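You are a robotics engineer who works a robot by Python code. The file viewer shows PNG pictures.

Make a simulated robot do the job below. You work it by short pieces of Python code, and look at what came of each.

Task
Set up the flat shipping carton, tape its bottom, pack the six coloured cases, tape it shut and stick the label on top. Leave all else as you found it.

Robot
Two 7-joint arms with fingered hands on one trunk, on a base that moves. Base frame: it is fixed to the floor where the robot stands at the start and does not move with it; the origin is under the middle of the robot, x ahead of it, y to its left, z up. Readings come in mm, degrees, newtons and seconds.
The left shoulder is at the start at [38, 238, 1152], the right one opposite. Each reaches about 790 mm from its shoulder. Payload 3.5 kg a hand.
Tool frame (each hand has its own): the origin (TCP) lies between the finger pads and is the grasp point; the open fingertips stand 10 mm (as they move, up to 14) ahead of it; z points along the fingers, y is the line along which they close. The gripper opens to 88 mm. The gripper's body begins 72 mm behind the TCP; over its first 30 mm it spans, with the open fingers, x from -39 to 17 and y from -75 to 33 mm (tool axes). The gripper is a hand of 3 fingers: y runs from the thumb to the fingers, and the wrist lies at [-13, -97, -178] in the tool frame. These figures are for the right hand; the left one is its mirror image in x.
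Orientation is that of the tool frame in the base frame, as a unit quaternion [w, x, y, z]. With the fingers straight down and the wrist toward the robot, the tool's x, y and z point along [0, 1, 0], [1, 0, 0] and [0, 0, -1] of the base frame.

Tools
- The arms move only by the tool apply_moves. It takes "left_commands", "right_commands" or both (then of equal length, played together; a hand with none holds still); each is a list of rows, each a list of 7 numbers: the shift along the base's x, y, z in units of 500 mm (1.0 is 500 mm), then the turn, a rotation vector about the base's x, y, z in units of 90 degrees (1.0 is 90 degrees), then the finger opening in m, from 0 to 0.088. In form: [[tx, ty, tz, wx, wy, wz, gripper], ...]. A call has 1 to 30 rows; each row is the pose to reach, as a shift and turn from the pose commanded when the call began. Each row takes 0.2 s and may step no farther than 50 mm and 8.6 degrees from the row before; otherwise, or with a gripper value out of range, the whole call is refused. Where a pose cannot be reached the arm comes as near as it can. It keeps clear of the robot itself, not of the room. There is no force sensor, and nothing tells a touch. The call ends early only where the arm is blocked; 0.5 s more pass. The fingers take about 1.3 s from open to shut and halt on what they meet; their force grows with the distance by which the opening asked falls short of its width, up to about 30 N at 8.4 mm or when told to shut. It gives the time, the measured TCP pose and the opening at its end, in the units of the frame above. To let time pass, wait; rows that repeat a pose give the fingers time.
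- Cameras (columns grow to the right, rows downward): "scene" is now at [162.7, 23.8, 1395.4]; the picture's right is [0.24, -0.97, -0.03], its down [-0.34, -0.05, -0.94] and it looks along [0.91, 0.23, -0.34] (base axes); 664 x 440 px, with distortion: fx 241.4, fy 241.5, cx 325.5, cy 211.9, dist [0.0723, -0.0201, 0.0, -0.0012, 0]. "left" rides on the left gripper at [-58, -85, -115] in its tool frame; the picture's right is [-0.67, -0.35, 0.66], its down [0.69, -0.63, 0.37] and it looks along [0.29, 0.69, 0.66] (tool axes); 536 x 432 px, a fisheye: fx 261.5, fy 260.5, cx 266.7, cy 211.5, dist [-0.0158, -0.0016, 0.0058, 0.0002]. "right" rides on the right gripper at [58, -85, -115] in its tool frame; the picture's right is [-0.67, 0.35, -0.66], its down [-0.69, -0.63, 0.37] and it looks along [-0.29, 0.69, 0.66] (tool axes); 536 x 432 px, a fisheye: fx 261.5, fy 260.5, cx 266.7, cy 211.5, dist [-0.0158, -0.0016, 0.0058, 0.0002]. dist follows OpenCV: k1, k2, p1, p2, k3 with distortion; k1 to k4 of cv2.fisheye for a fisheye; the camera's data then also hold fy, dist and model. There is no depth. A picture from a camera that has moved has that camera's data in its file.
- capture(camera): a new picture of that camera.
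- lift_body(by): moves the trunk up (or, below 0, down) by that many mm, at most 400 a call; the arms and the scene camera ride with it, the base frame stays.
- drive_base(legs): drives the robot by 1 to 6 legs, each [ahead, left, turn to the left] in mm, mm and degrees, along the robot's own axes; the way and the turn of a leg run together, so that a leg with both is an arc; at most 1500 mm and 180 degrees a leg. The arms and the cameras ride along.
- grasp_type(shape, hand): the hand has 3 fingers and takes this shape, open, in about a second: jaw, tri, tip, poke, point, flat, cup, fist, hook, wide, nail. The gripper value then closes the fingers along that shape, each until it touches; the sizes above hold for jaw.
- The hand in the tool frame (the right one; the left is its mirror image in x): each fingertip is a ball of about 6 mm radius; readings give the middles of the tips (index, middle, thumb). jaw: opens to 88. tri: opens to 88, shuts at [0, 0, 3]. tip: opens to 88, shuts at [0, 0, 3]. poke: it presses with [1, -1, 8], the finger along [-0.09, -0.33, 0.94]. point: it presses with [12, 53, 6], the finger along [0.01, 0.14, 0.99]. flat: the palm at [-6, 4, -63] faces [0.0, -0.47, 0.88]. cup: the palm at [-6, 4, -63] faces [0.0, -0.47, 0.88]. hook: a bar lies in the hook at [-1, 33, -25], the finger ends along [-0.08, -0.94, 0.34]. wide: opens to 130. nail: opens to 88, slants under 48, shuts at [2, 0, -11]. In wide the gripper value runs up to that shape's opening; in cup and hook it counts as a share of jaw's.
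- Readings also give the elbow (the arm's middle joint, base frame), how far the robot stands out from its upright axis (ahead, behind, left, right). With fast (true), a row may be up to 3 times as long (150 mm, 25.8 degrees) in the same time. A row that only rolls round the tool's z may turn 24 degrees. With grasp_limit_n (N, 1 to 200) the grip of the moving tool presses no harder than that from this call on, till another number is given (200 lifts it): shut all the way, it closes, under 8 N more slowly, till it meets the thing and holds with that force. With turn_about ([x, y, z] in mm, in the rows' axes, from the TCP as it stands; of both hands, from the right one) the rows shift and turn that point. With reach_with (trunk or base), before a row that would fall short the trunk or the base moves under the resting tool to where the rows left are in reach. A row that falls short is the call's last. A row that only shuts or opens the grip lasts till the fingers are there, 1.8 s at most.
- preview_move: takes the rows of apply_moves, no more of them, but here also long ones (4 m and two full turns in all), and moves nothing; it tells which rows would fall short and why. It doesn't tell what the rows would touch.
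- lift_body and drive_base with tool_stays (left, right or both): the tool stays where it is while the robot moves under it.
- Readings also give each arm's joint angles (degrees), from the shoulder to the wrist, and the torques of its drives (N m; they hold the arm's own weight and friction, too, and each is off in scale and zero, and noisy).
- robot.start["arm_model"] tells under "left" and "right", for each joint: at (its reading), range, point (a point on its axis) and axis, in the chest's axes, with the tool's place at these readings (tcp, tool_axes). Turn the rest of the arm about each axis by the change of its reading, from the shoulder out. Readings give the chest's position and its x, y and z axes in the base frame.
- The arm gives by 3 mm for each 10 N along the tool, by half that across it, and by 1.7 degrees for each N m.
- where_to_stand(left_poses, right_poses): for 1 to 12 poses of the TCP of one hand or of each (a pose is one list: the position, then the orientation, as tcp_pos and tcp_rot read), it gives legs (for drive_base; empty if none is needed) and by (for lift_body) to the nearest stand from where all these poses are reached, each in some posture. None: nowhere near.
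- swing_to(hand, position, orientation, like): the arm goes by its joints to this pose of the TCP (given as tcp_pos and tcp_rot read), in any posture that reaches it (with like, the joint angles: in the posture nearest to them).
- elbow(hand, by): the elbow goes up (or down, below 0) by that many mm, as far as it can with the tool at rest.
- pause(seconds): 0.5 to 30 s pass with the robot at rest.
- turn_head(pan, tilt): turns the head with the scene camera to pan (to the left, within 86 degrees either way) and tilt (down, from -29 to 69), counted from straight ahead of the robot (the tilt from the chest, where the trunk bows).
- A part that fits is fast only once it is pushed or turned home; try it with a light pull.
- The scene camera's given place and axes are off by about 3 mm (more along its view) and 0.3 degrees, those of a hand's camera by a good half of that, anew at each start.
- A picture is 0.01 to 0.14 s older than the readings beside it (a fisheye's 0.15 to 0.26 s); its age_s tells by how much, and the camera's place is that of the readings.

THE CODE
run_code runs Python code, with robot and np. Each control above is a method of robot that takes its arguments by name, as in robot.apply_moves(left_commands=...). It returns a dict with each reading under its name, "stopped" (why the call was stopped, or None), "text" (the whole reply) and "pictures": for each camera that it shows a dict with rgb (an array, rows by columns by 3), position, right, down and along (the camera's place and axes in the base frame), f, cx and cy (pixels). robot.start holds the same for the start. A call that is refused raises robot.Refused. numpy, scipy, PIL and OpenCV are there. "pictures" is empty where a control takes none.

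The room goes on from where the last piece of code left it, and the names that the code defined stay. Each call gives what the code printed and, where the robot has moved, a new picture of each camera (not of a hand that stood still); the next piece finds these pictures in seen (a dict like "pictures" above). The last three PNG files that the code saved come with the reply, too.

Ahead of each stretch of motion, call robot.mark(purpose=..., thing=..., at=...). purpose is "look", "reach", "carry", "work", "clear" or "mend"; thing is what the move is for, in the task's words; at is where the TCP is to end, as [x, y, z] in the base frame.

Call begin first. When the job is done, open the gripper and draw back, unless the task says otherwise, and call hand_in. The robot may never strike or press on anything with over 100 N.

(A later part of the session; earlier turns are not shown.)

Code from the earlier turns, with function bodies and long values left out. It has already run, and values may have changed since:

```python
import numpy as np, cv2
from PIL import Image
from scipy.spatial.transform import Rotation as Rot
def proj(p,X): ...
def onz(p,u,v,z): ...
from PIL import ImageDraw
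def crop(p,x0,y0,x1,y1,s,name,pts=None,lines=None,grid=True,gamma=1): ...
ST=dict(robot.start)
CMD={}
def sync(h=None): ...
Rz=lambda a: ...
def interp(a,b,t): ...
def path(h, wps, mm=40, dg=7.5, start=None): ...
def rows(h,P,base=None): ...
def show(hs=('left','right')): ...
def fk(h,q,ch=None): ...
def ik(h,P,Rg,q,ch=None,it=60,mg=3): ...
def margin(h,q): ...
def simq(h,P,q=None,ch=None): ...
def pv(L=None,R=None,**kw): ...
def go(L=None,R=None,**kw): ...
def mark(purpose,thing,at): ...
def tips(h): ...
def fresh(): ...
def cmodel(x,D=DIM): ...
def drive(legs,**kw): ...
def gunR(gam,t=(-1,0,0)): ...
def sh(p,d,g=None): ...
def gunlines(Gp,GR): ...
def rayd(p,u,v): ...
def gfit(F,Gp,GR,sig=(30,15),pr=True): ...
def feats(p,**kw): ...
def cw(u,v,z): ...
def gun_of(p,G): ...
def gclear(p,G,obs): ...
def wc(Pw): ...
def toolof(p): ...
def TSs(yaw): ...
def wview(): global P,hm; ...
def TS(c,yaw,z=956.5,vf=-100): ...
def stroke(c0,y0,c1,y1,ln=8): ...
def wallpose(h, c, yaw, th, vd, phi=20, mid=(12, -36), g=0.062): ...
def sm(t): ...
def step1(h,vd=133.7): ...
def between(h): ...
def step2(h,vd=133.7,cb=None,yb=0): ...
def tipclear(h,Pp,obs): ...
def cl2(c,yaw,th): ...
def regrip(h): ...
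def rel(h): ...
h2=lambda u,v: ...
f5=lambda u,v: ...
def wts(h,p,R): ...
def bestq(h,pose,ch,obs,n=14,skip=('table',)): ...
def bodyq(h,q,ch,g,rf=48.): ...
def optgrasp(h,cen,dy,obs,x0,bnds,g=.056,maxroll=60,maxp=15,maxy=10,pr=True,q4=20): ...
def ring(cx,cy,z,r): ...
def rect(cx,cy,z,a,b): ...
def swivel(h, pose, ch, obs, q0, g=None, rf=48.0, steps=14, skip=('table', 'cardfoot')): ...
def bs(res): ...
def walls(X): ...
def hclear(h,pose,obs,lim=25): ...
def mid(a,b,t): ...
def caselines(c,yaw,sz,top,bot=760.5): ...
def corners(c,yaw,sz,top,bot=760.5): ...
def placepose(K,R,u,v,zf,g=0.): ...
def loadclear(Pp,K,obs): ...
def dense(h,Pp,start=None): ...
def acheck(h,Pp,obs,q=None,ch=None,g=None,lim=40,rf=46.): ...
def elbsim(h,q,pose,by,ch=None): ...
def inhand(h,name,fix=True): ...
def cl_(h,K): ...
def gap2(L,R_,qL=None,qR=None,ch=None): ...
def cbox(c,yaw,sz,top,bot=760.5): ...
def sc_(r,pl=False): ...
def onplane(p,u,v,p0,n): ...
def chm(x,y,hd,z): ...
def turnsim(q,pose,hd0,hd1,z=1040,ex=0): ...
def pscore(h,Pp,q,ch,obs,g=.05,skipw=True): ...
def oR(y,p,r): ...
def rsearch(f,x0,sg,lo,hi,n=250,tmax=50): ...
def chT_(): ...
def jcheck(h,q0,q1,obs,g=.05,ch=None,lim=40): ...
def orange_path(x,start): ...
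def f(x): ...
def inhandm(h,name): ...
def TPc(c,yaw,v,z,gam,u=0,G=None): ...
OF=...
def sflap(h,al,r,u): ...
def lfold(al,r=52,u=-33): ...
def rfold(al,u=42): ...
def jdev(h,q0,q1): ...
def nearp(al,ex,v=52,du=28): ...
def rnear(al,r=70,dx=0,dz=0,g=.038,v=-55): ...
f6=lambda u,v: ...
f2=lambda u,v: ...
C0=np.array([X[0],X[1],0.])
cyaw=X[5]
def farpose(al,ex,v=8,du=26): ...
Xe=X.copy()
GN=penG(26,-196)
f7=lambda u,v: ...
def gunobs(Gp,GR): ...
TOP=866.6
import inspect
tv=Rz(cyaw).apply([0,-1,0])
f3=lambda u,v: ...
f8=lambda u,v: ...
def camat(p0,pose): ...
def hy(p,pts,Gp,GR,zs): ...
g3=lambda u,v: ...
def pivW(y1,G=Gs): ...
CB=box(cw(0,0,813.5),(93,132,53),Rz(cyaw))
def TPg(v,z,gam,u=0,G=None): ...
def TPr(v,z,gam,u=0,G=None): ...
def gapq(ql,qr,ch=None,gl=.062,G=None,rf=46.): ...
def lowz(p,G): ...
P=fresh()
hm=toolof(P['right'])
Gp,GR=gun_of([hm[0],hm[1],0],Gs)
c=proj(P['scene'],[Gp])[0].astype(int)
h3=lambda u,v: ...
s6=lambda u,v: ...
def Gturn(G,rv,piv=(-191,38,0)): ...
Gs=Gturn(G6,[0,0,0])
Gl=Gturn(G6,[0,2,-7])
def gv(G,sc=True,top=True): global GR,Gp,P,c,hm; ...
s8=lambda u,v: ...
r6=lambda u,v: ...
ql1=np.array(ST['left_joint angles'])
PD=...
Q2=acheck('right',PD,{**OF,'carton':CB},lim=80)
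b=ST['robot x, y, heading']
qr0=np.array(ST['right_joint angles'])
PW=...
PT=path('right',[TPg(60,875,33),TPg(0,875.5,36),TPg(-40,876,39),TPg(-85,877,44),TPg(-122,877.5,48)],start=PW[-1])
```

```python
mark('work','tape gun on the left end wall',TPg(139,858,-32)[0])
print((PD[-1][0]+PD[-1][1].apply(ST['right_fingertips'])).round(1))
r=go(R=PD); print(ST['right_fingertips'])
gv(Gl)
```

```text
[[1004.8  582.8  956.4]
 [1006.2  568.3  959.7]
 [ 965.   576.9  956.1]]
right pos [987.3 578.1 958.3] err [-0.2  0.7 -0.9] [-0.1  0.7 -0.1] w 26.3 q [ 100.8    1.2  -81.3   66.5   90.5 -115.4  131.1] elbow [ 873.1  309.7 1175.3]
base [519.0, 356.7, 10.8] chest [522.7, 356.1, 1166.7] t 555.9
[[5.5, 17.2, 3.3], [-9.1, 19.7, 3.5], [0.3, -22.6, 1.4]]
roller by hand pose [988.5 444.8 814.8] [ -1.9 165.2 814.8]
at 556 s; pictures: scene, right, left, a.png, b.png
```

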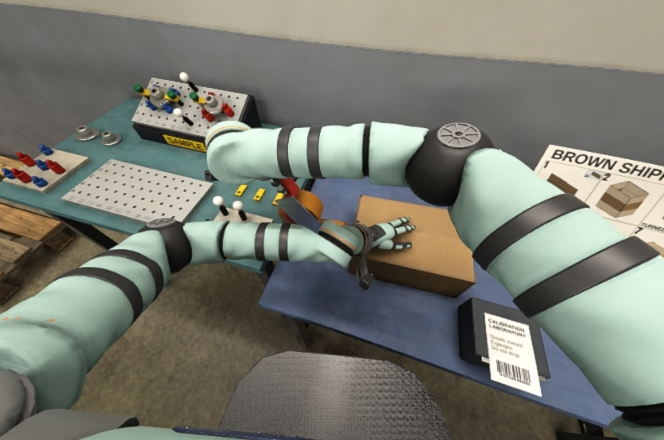

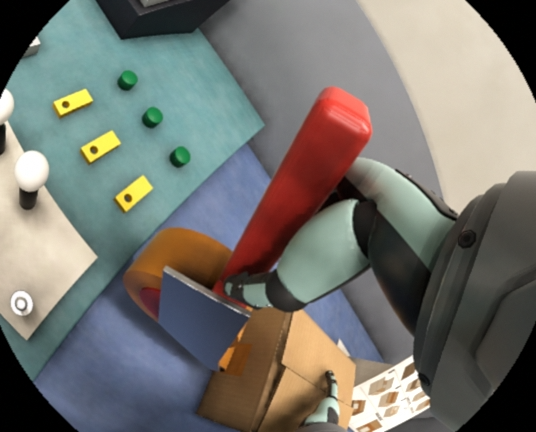

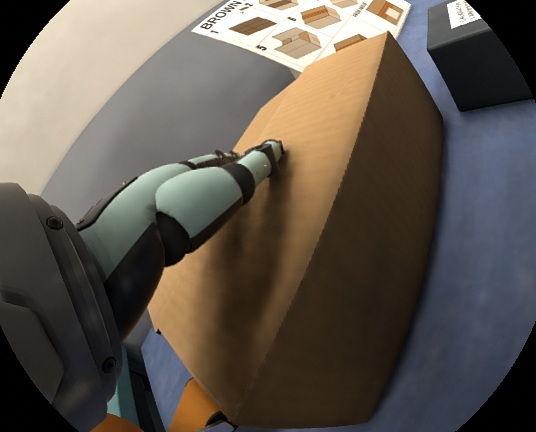

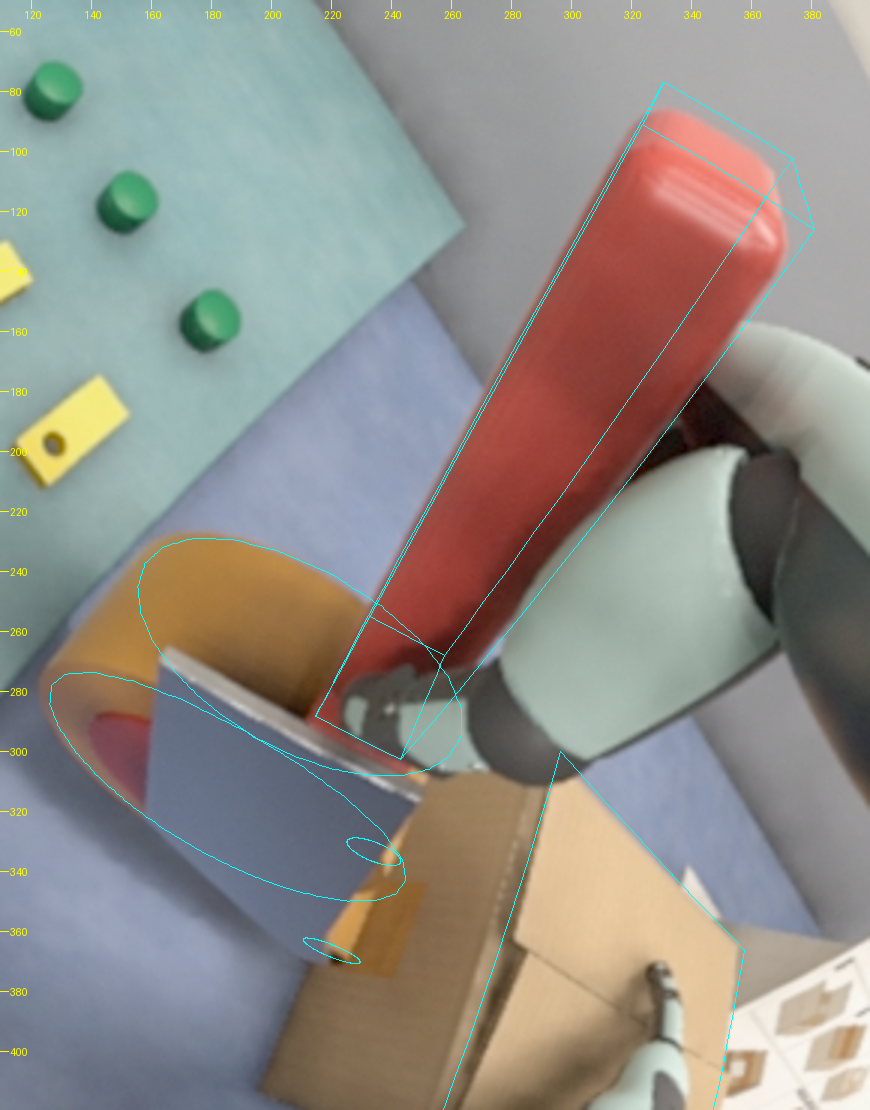

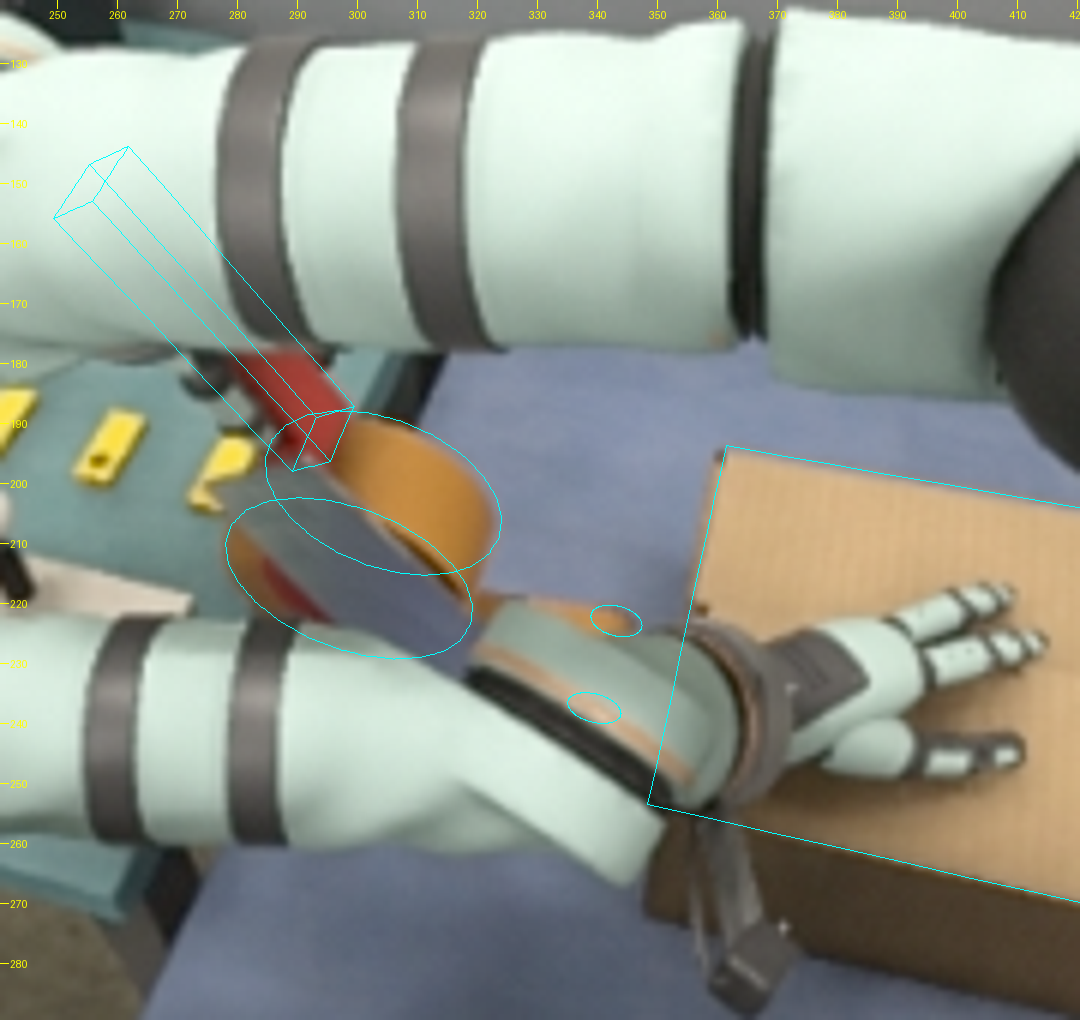

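```python
crop(P['left'],130,350,270,432,8,'/tmp/c.png',gamma=.6,lines=gunlines(Gp,GR)[:4])
crop(P['right'],195,300,315,420,8,'/tmp/a.png',gamma=.6)
```

```text
at 556 s; pictures: c.png, a.png
```

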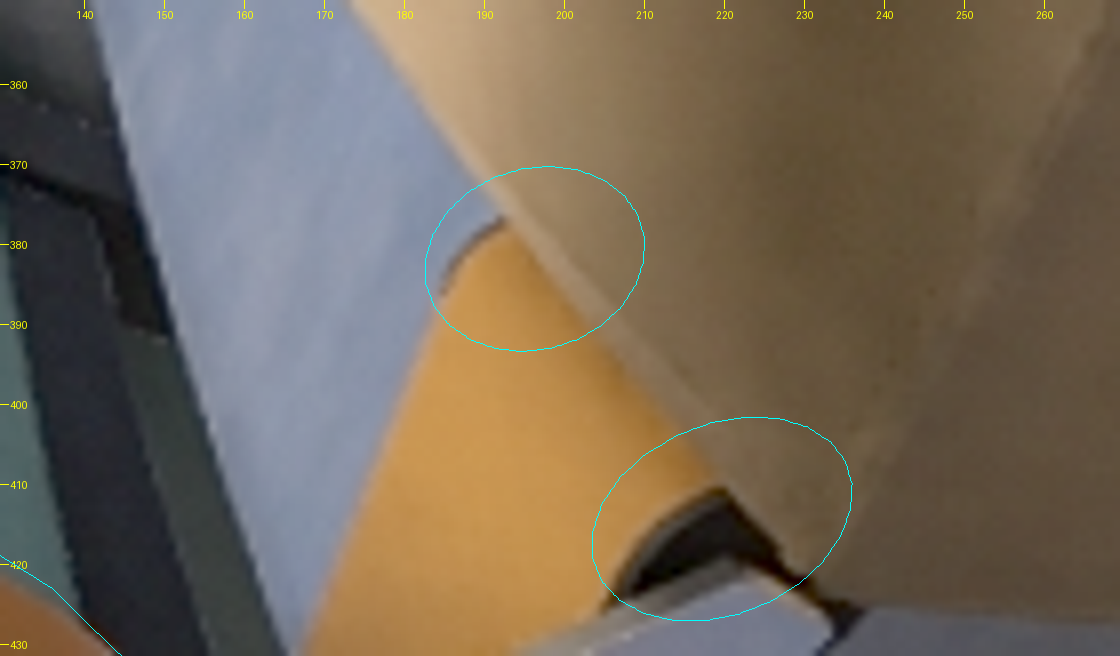

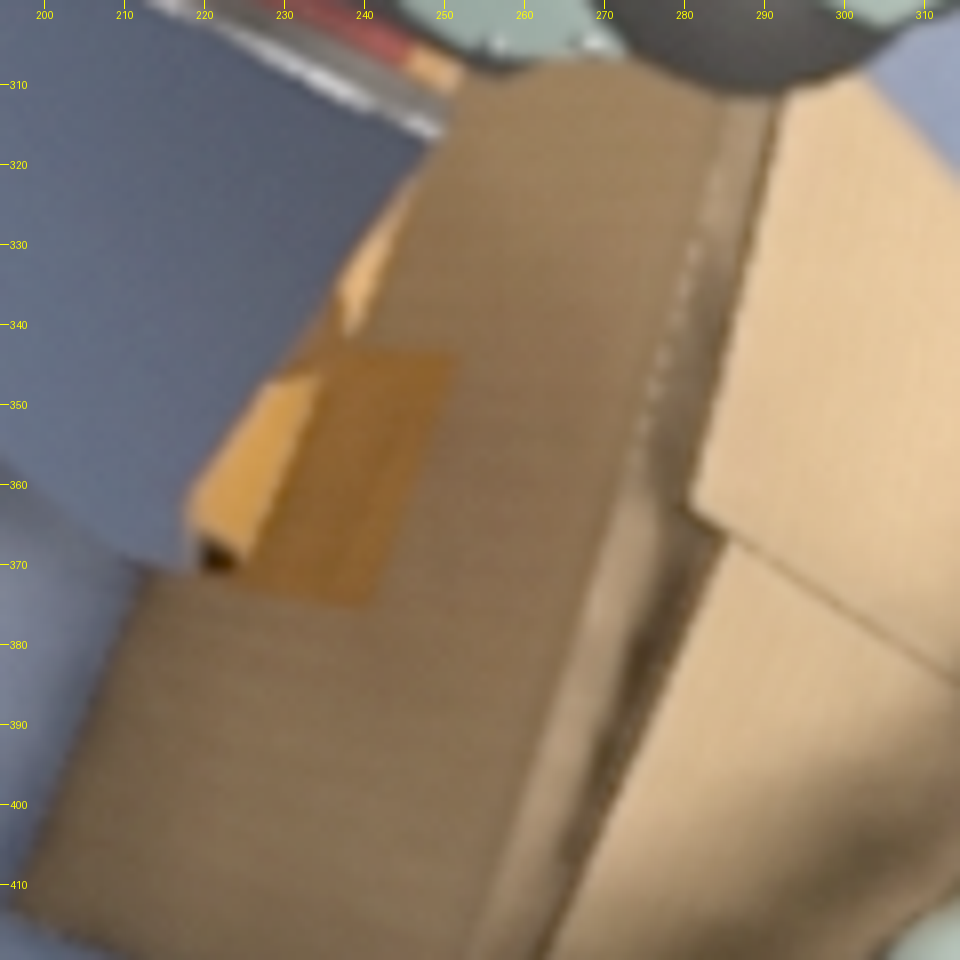

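```python
k3=lambda u,v:(110+u/3-.5,50+v/3-.5); r8=lambda u,v:(195+u/8-.5,300+v/8-.5); l8=lambda u,v:(130+u/8-.5,350+v/8-.5)
x0,y0=max(0,c[0]-100),max(0,c[1]-110); s6=lambda u,v:(x0+u/6-.5,y0+v/6-.5)
F=feats(P['right'],handle=[k3(628,135),k3(540,285),k3(440,470),k3(330,675),k3(785,262),k3(725,352),k3(660,440),k3(675,108),k3(750,148)],roll=[k3(200,531),k3(150,548),k3(80,620),k3(310,562)],rim_m=[k3(40,700),k3(70,760),k3(130,822),k3(85,664)],roller=[r8(318,380),r8(283,465),r8(248,552)])
F+=feats(P['scene'],rim=[s6(440,436),s6(494,520),s6(370,415)],rim_m=[s6(223,545),s6(250,600)],handle=[s6(325,372),s6(240,385)],roller=[s6(625,625)])
F+=feats(P['left'],roller=[l8(442,290),l8(605,607)][:0],at_roller=[l8(545,305)],at_roller_m=[l8(720,585)])
Pg,Rg=gfit(F,Gp,GR,sig=(10,5))
G7=(Rg.inv().apply(hm[0]-Pg),Rg.inv()*hm[1]); print(G7[0],np.degrees((G7[1]*GN[1].inv()).as_rotvec()),np.degrees((G7[1]*Gl[1].inv()).as_rotvec()))
print('roller in carton',wc(Pg).round(1),'rot vs ideal (gun axes)',np.degrees((gunR(-32,tv).inv()*Rg).as_rotvec()).round(1))
print('tips in gun',Rg.inv().apply(hm[0]+hm[1].apply(ST['right_fingertips'])-Pg).round(1))
def onv(p,u,v,vv):
    cc=wc(p['position']); dd=Rz(-cyaw).apply(rayd(p,u,v)); return (cc+dd*(vv-cc[1])/dd[1]).round(1)
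print([onv(P['right'],*r8(*a),130.5).tolist() for a in((465,355),(370,605),(20,905),(145,565),(630,470))])
crop(P['left'],130,350,270,432,8,'/tmp/c.png',gamma=.6,lines=gunlines(Pg,Rg)[:4]); crop(P['right'],110,50,400,420,3,'/tmp/a.png',gamma=.6,lines=gunlines(Pg,Rg))
```

```text
roller [986.6 448.8 810.8] euler zyx [-94.1  59.3 -97.3]
[('rhandle', 1.6), ('rhandle', 1.5), ('rhandle', 0.4), ('rhandle', 0.3), ('rhandle', 0.1), ('rhandle', 0.8), ('rhandle', 1.2), ('rhandle', -1.5), ('rhandle', -1.7), ('rroll', 0.2), ('rroll', -0.7), ('rroll', 1.8), ('rroll', -0.6), ('rrim-', -0.1), ('rrim-', 0.0), ('rrim-', 2.1), ('rrim-', 0.5), ('rroller', 0.7), ('rroller', -0.0), ('rroller', -0.6), ('srim', 1.4), ('srim', -0.8), ('srim', -1.2), ('srim-', -1.1), ('srim-', -1.8), ('shandle', -0.3), ('shandle', -3.2), ('sroller', -1.0), ('l@roller', 2.4), ('l@roller-', 2.5)]
[-194.    37.5   -4.3] [ 4.6 -6.  -5.2] [ 2.3 -2.2 -1.5]
roller in carton [ -3.7 169.3 810.8] rot vs ideal (gun axes) [-2.7  2.7  1.4]
tips in gun [[-194.8   42.5   13.4]
 [-189.7   28.7   15.4]
 [-190.4   39.9  -26.5]]
[[25.5, 130.5, 817.1], [-22.0, 130.5, 817.7], [-90.4, 130.5, 770.7], [-22.6, 130.5, 763.8], [6.2, 130.5, 858.1]]
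at 556 s; pictures: c.png, a.png
```

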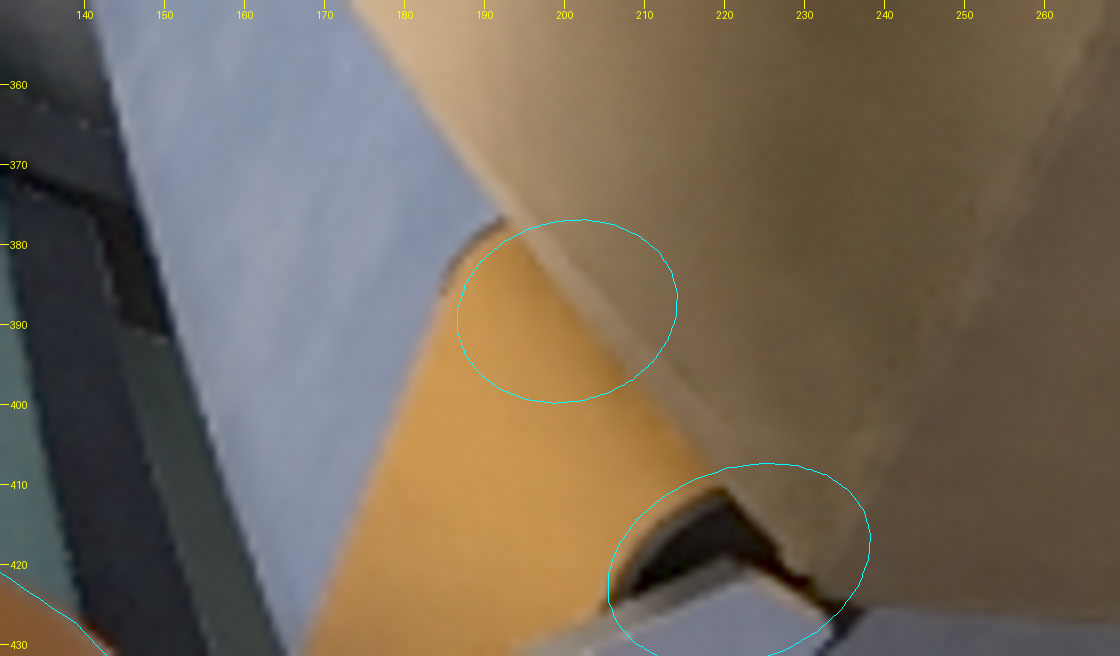

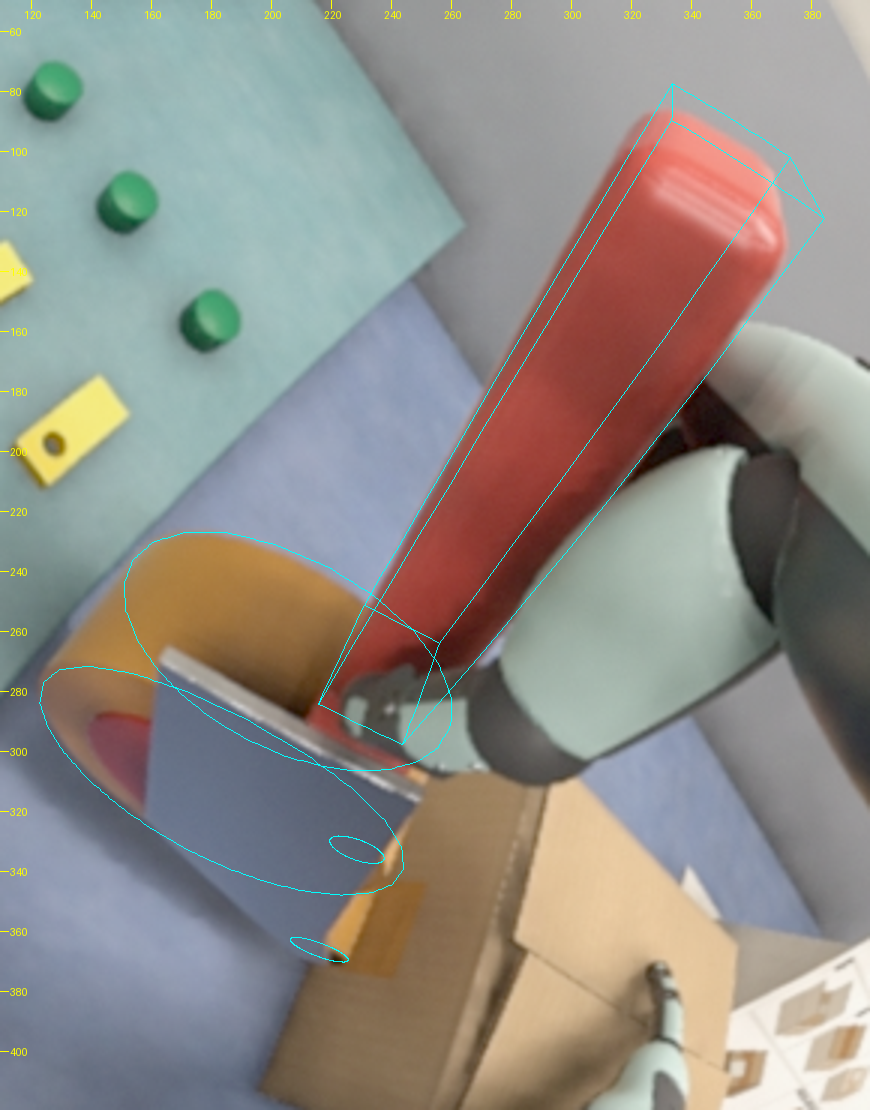

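```python
def Gmix(a,b,t):
    m=interp([a[0],a[1],0],[b[0],b[1],0],t); return (m[0],m[1])
Gl0=Gl; Gl=Gmix(Gl0,G7,.75)
print(wc(gun_of(CMD['right'],Gl)[0]).round(1))
def wv(G=None,sg=1):
    global P,hm,Gp,GR
    P=fresh(); hm=toolof(P['right']); Gp,GR=gun_of([hm[0],hm[1],0],G or Gl); print('roller by hand pose',wc(Gp).round(1),ST['right_fingertips'])
    crop(P['right'],180,300,310,420,8,'/tmp/a.png',gamma=.6)
    crop(P['right'],110,50,400,420,3,'/tmp/b.png',gamma=.6,lines=gunlines(Gp,GR))
r=go(R=path('right',[TPg(146,813,-32,1)+[9],TPg(132,813,-32,1)+[4],TPg(131.5,826,-32,1)+[4.5]])); wv(); show(['left'])
```

```text
[ -1.3 166.1 812. ]
right pos [984.9 548.6 969.1] err [-1.   2.9 -1.5] [ 0.3  0.8 -0.1] w 25.9 q [ 101.7    7.6  -83.    77.7   93.8 -120.1  138.4] elbow [ 886.7  285.8 1186.3]
base [519.0, 356.7, 10.8] chest [522.9, 356.4, 1166.7] t 558.2
roller by hand pose [ -1.  136.3 824.7] [[5.3, 17.4, 3.9], [-9.1, 19.7, 3.5], [0.3, -22.6, 1.4]]
left pos [955.9 331.6 837.7] err [1.  0.6 8.8] [-1.5 -1.1  0.2] w 42.1 q [ 58.3  25.6 -73.6 104.8  30.5 -58.7  69.5] elbow [ 761.6  703.6 1001.2]
base [519.0, 356.7, 10.8] chest [522.9, 356.4, 1166.7] t 558.2
at 558 s; pictures: scene, right, a.png, b.png
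```

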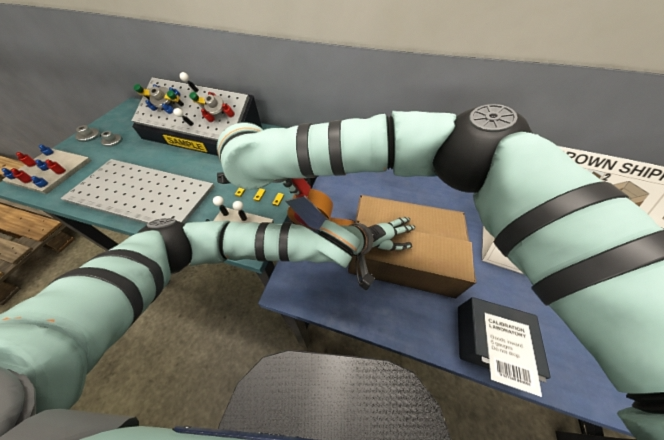

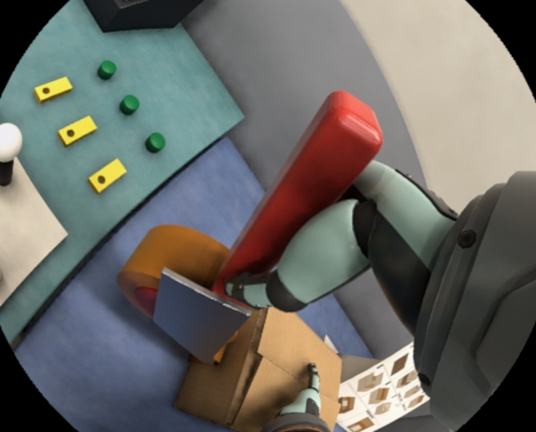

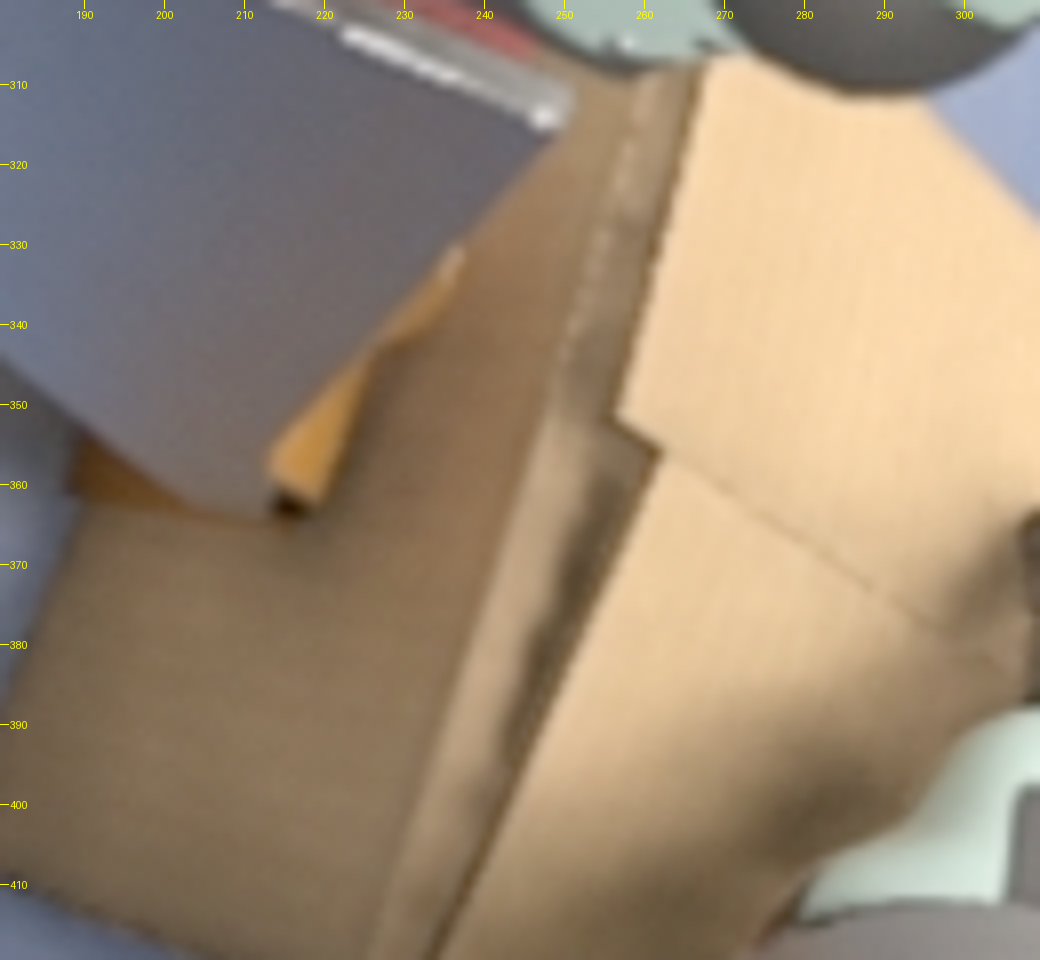

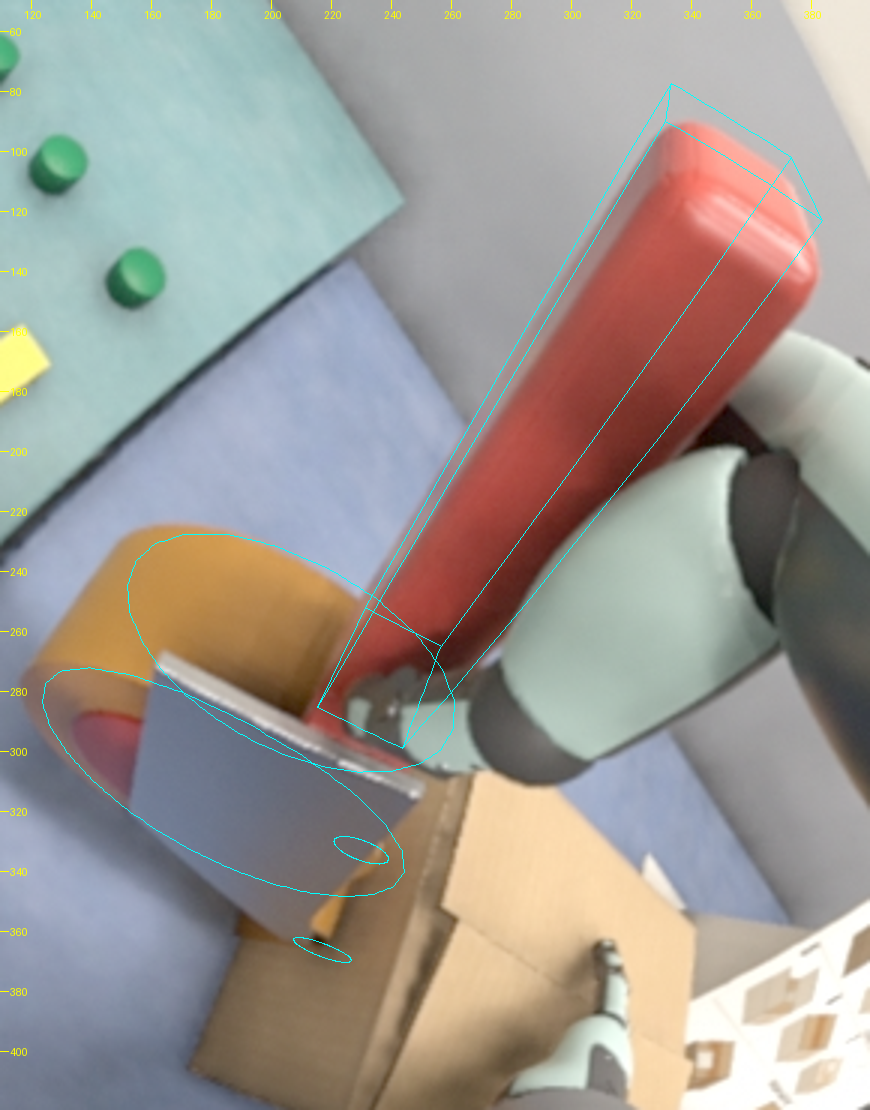

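```python
print(wc(tips('left')).round(1),ST['left_fingertips']); print(gapq(np.array(ST['left_joint angles']),np.array(ST['right_joint angles'])))
ml=cmodel(Xe)[1]
tl=[[cw(u,v,TOP) for u,v in((-92,130.5),(92,130.5),(92,-131),(-92,-131),(-92,130.5))],[cw(-92,130.5,761),cw(-92,-131,761)],[cw(0,130.5,TOP),cw(0,-131,TOP)]]
crop(P['left'],100,0,536,432,2,'/tmp/c.png',gamma=.6,lines=tl)
crop(P['scene'],275,180,490,310,5,'/tmp/a.png',gamma=.7,lines=tl)
crop(P['right'],165,290,365,432,5,'/tmp/b.png',gamma=.7,lines=tl+[[cw(-92,130.5,761),cw(92,130.5,761)]])
```

```text
[[  6.4  -1.8 875.2]
 [ 27.7   9.1 872.4]
 [-44.5   3.4 877.5]] [[-14.4, 76.2, -15.9], [7.6, 84.4, -10.7], [-43.0, 36.2, -30.2]]
((52, 'fore', 'ring'), (52, 'ring', [-100.0, 0.0, -25.0]))
at 558 s; pictures: c.png, a.png, b.png
```

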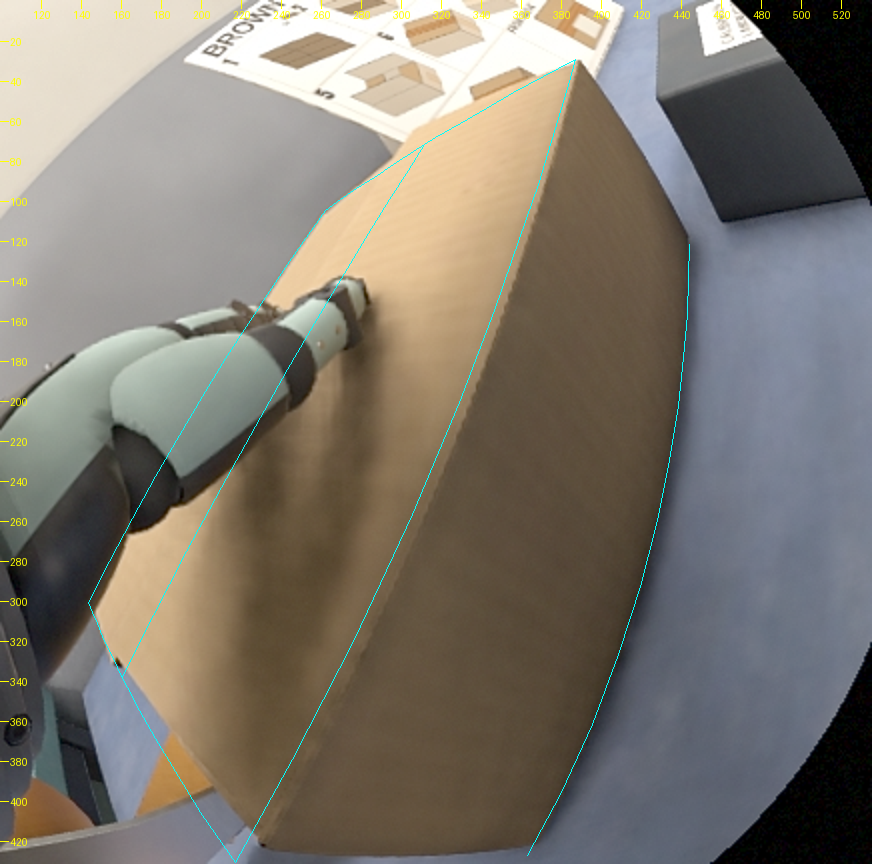

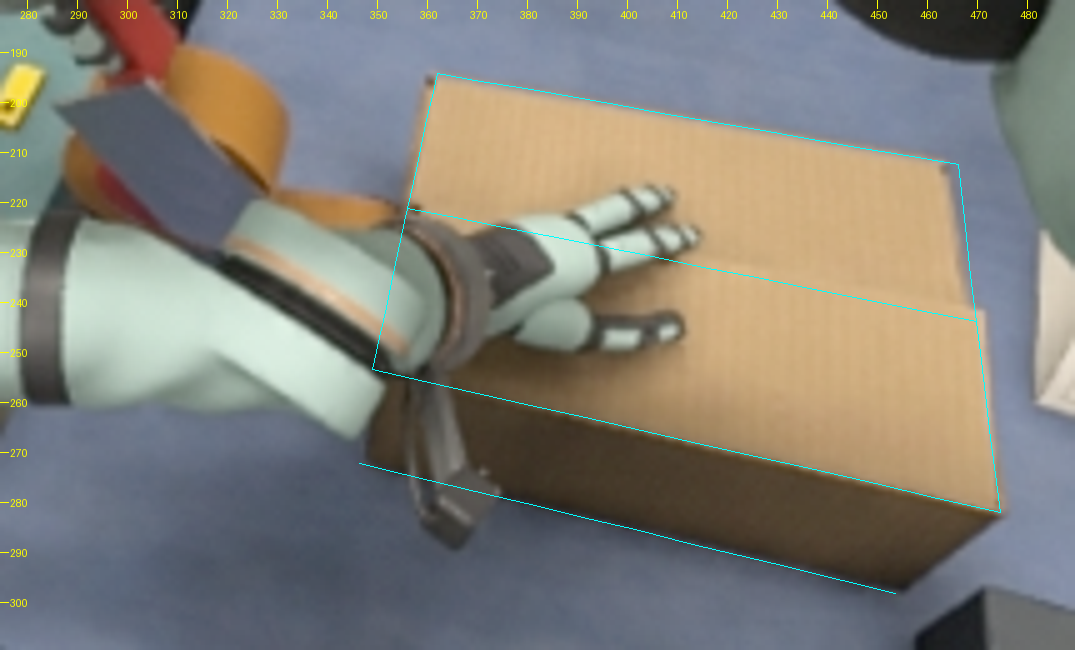

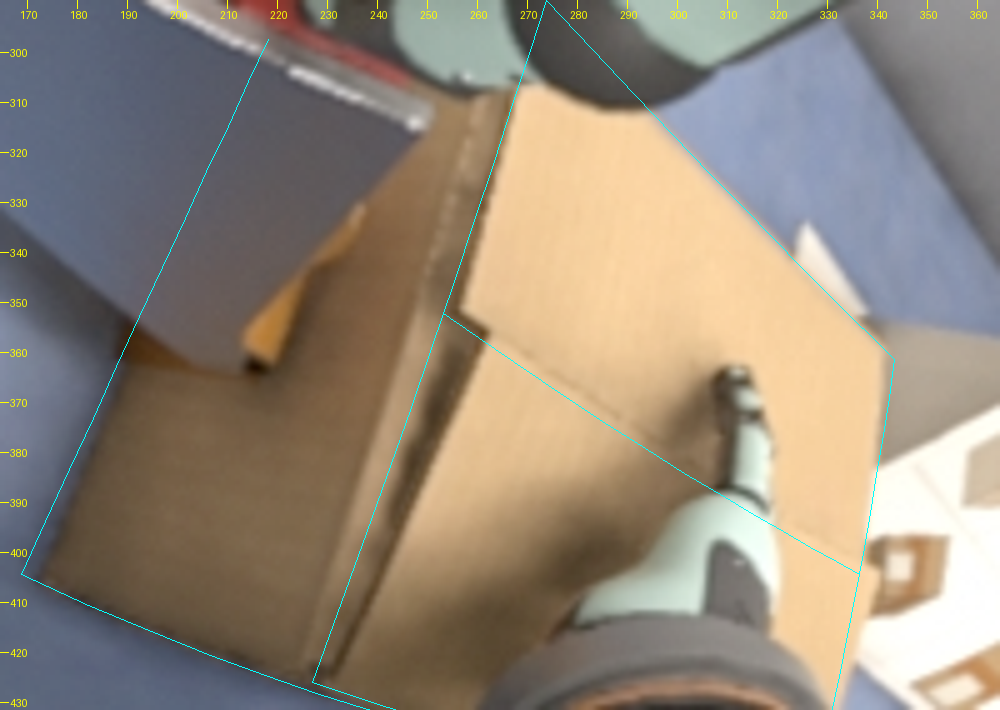

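```python
print(robot.preview_move(left_commands=[[0,0,0,0,0,0,.062]])['text'])
print((CMD['left'][0]+CMD['left'][1].apply(ST['left_fingertips'])).round(1).tolist(),tips('left').round(1).tolist())
print(robot.preview_move(right_commands=[[0,0,0,0,0,0,.0]])['text'])
print((CMD['right'][0]+CMD['right'][1].apply(ST['right_fingertips'])).round(1).tolist(),tips('right').round(1).tolist())
print([ (k,ST[k]) for k in ST if 'torq' in k])
```

```text
every row is in reach
left fingertips at the last pose, as now bent (base frame): [[1000.0, 277.0, 871.0], [1022.0, 289.0, 868.0], [950.0, 281.0, 873.0]]
[[1000.1, 276.4, 864.1], [1021.1, 287.7, 861.2], [949.1, 280.5, 867.5]] [[1000.5, 278.0, 875.2], [1021.6, 289.4, 872.4], [949.5, 282.1, 877.5]]
every row is in reach
right fingertips at the last pose, as now bent (base frame): [[1004.0, 553.0, 967.0], [1005.0, 538.0, 970.0], [963.0, 547.0, 966.0]]
[[1003.7, 550.5, 967.8], [1005.9, 536.5, 971.2], [963.7, 545.3, 966.5]] [[1002.6, 553.4, 966.1], [1004.8, 539.3, 969.4], [962.6, 548.3, 965.3]]
[('left_joint torques', [8.31, 2.85, 1.98, 0.97, 0.46, -0.58, -0.2]), ('right_joint torques', [17.65, 5.13, 5.15, -0.6, -0.4, -1.88, -0.47])]
at 558 s; pictures: scene
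```

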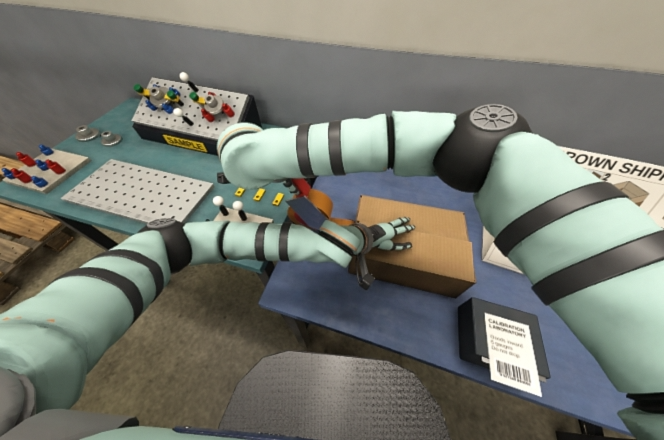

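```python
LBt=CMD['left']
CMD['left']=[np.array([955.6,331.,833.9]),Rot.from_rotvec(np.radians([-.7,-.7,.3]))*LBt[1],.062]
print((CMD['left'][0]+CMD['left'][1].apply(ST['left_fingertips'])).round(1).tolist())
CMD['right']=sh(CMD['right'],[0,1.5,-.6])
Pr=path('right',[TPg(128,823,-32,1)+[2.5],TPg(128,848,-32,1)+[4.5]])
Pl=path('left',[LBt],mm=2); Pl+=[LBt]*(len(Pr)-len(Pl))
r=go(Pl,Pr); wv(); print(wc(tips('left')).round(1))
```

```text
[[1000.6, 277.0, 870.3], [1021.6, 288.5, 867.5], [949.6, 281.0, 873.0]]
left pos [955.8 330.8 834.4] err [ 0.9 -0.2  5.5] [-1.2 -0.7  0.1] w 43.3 q [ 58.3  25.5 -73.9 104.2  30.8 -58.3  69.1] elbow [760.7 705.4 999.6]
right pos [986.4 542.8 994.8] err [0.4 0.6 2.2] [ 0.1  0.8 -0. ] w 25.8 q [ 104.2    9.7  -81.9   79.6   97.4 -122.1  139. ] elbow [ 891.6  276.4 1200.8]
base [519.0, 356.7, 10.8] chest [522.8, 356.4, 1166.7] t 560.4
roller by hand pose [ -0.4 131.1 849.6] [[5.3, 17.4, 3.9], [-9.1, 19.7, 3.5], [1.2, -23.7, 2.1]]
[[  6.7  -3.8 871.4]
 [ 27.5   7.7 869.6]
 [-44.5   3.3 873.9]]
at 560 s; pictures: scene, right, left, a.png, b.png
```

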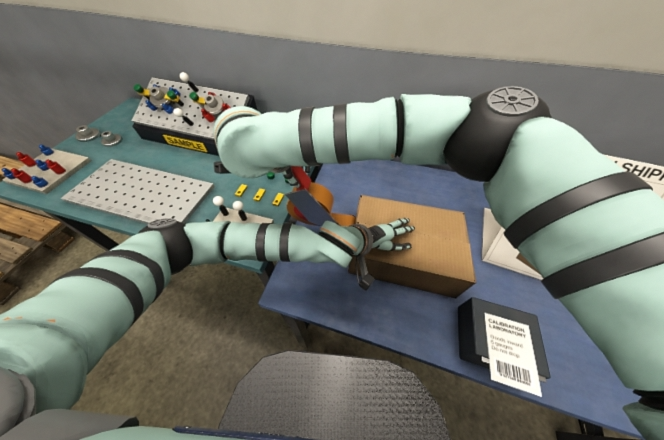

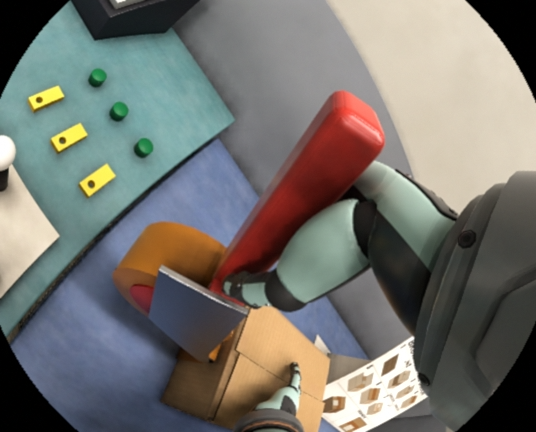

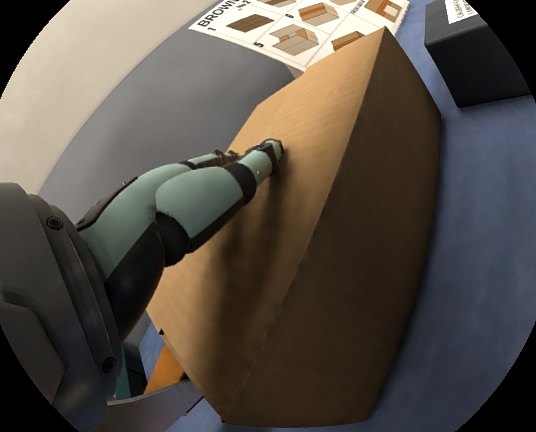

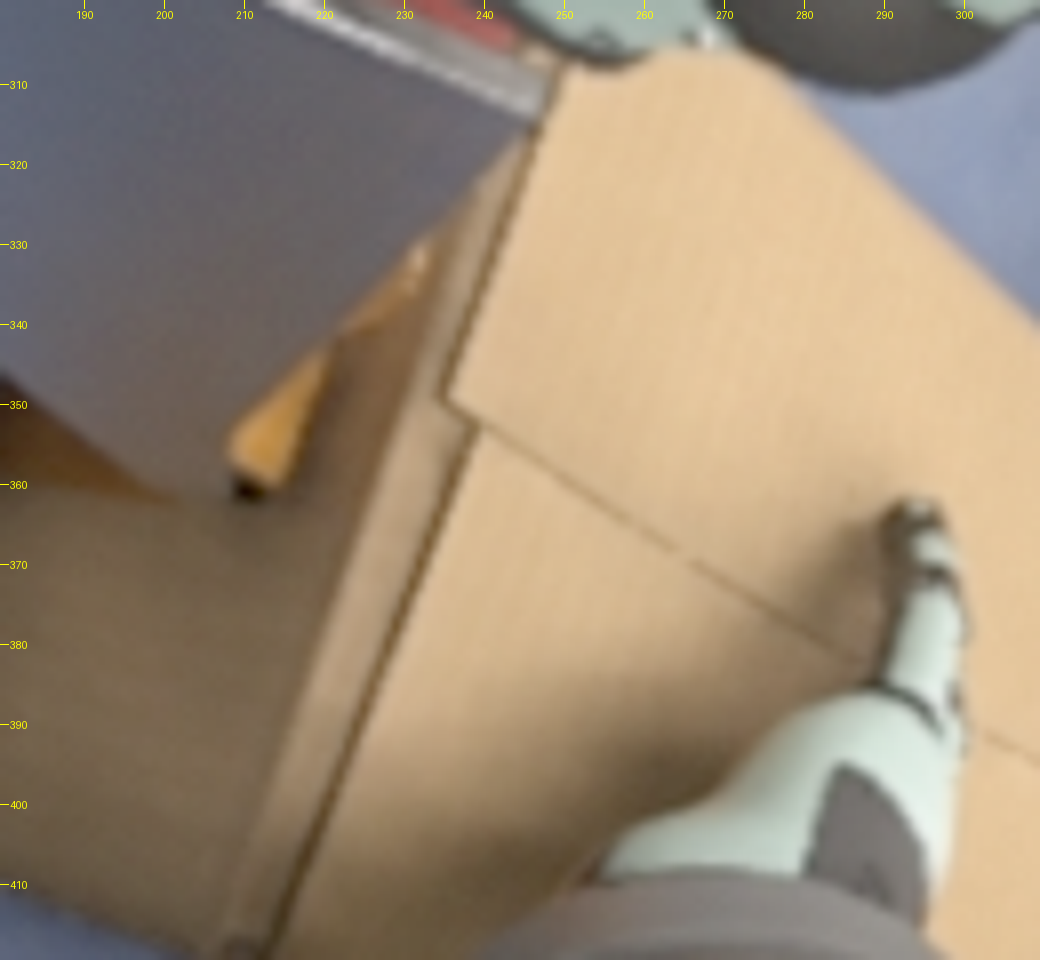

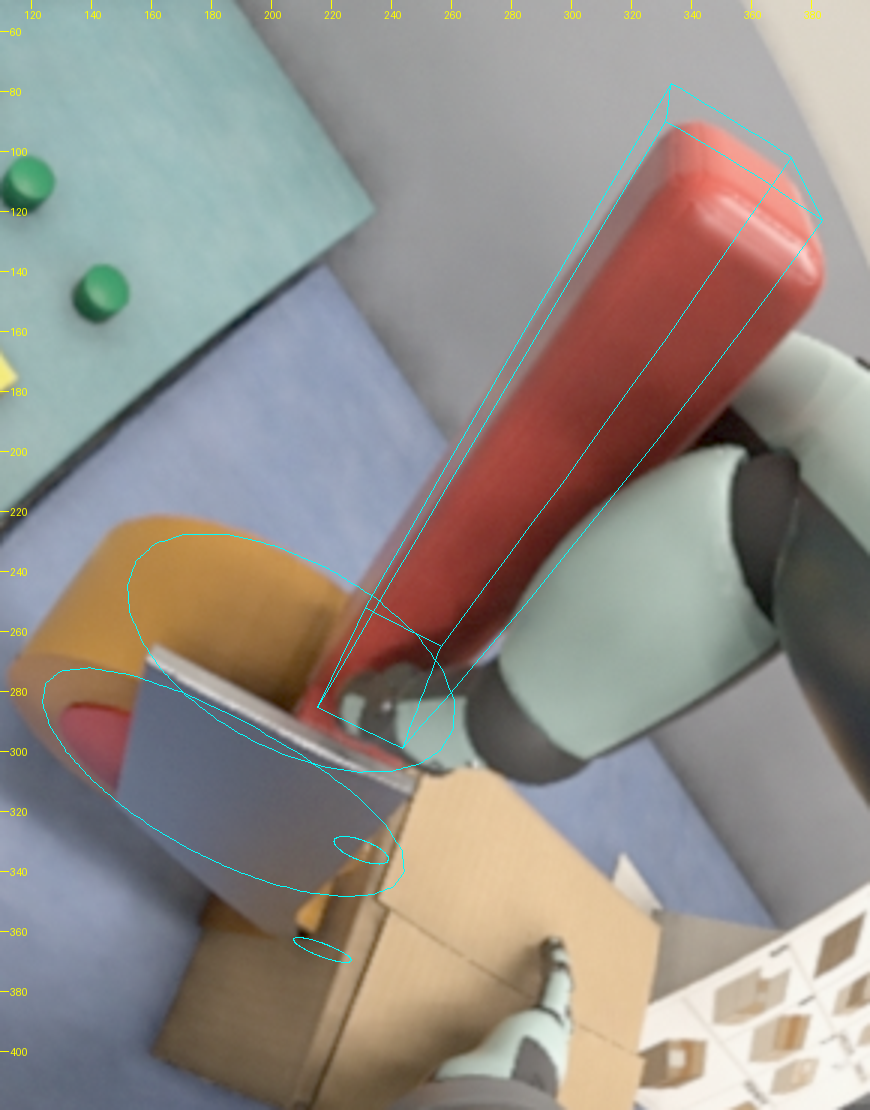

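```python
def wallortho(p,vv,name,u0=-60,u1=60,z0=755,z1=875,s=7,gamma=.6):
    uu,zz=np.meshgrid(np.arange(u0,u1,1/s),np.arange(z1,z0,-1/s)); W=Rz(cyaw).apply(np.stack([uu.ravel(),np.full(uu.size,vv),zz.ravel()],1))+C0
    q=proj(p,W).astype(np.float32); im=cv2.remap(p['rgb'],q[:,0].reshape(uu.shape),q[:,1].reshape(uu.shape),cv2.INTER_CUBIC)
    im=Image.fromarray((255*(im/255.)**gamma).astype(np.uint8)); d=ImageDraw.Draw(im)
    for z in range(760,z1,10): d.line([0,(z1-z)*s,10,(z1-z)*s],fill=(255,255,0)); d.text((12,(z1-z)*s-5),str(z),fill=(255,255,0))
    for u in range(-100,101,20):
        if u0<u<u1: d.line([(u-u0)*s,0,(u-u0)*s,10],fill=(255,255,0)); d.text(((u-u0)*s-8,12),str(u),fill=(255,255,0))
    im.save(name)
import cv2
wallortho(P['right'],130.5,'/tmp/c.png')
F=feats(P['right'],handle=[k3(655,140),k3(560,290),k3(440,465),k3(310,690),k3(820,290),k3(760,365),k3(690,455),k3(695,123),k3(770,165)],roll=[k3(170,515),k3(115,530),k3(45,605),k3(290,552)],rim_m=[k3(8,680),k3(35,735),k3(105,805),k3(55,655)],roller=[(220.5,345),(217.5,352),(214.7,359.5)])
Pg,Rg=gfit(F,Gp,GR,sig=(8,5))
G8=(Rg.inv().apply(hm[0]-Pg),Rg.inv()*hm[1]); print(G8[0],np.degrees((G8[1]*GN[1].inv()).as_rotvec()))
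print('roller in carton',wc(Pg).round(1),'rot vs ideal (gun axes)',np.degrees((gunR(-32,tv).inv()*Rg).as_rotvec()).round(1))
print('tips in gun',Rg.inv().apply(hm[0]+hm[1].apply(ST['right_fingertips'])-Pg).round(1)); print(ST['right_joint torques'])
crop(P['left'],110,320,250,432,7,'/tmp/a.png',gamma=.6,lines=gunlines(Pg,Rg)[:4]); crop(P['right'],110,50,400,420,3,'/tmp/b.png',gamma=.6,lines=gunlines(Pg,Rg))
```

```text
roller [991.5 424.8 838.6] euler zyx [-87.6  62.6 -90.9]
[('rhandle', 1.8), ('rhandle', 0.4), ('rhandle', -0.2), ('rhandle', -1.7), ('rhandle', -0.5), ('rhandle', 0.3), ('rhandle', 1.7), ('rhandle', -0.9), ('rhandle', -1.4), ('rroll', 0.5), ('rroll', 0.4), ('rroll', 2.7), ('rroll', 0.0), ('rrim-', 0.1), ('rrim-', -0.5), ('rrim-', 1.0), ('rrim-', 0.2), ('rroller', 0.6), ('rroller', 0.1), ('rroller', 0.2)]
[-194.    34.5   -0.1] [ 5.  -4.5 -9.3]
roller in carton [  0.7 145.1 838.6] rot vs ideal (gun axes) [-1.9 -0.6  4.6]
tips in gun [[-193.3   39.2   17.9]
 [-189.7   25.2   19.3]
 [-190.3   38.1  -23.4]]
[18.29, 5.14, 5.76, -0.98, -0.46, -1.73, -0.38]
at 560 s; pictures: c.png, a.png, b.png
```

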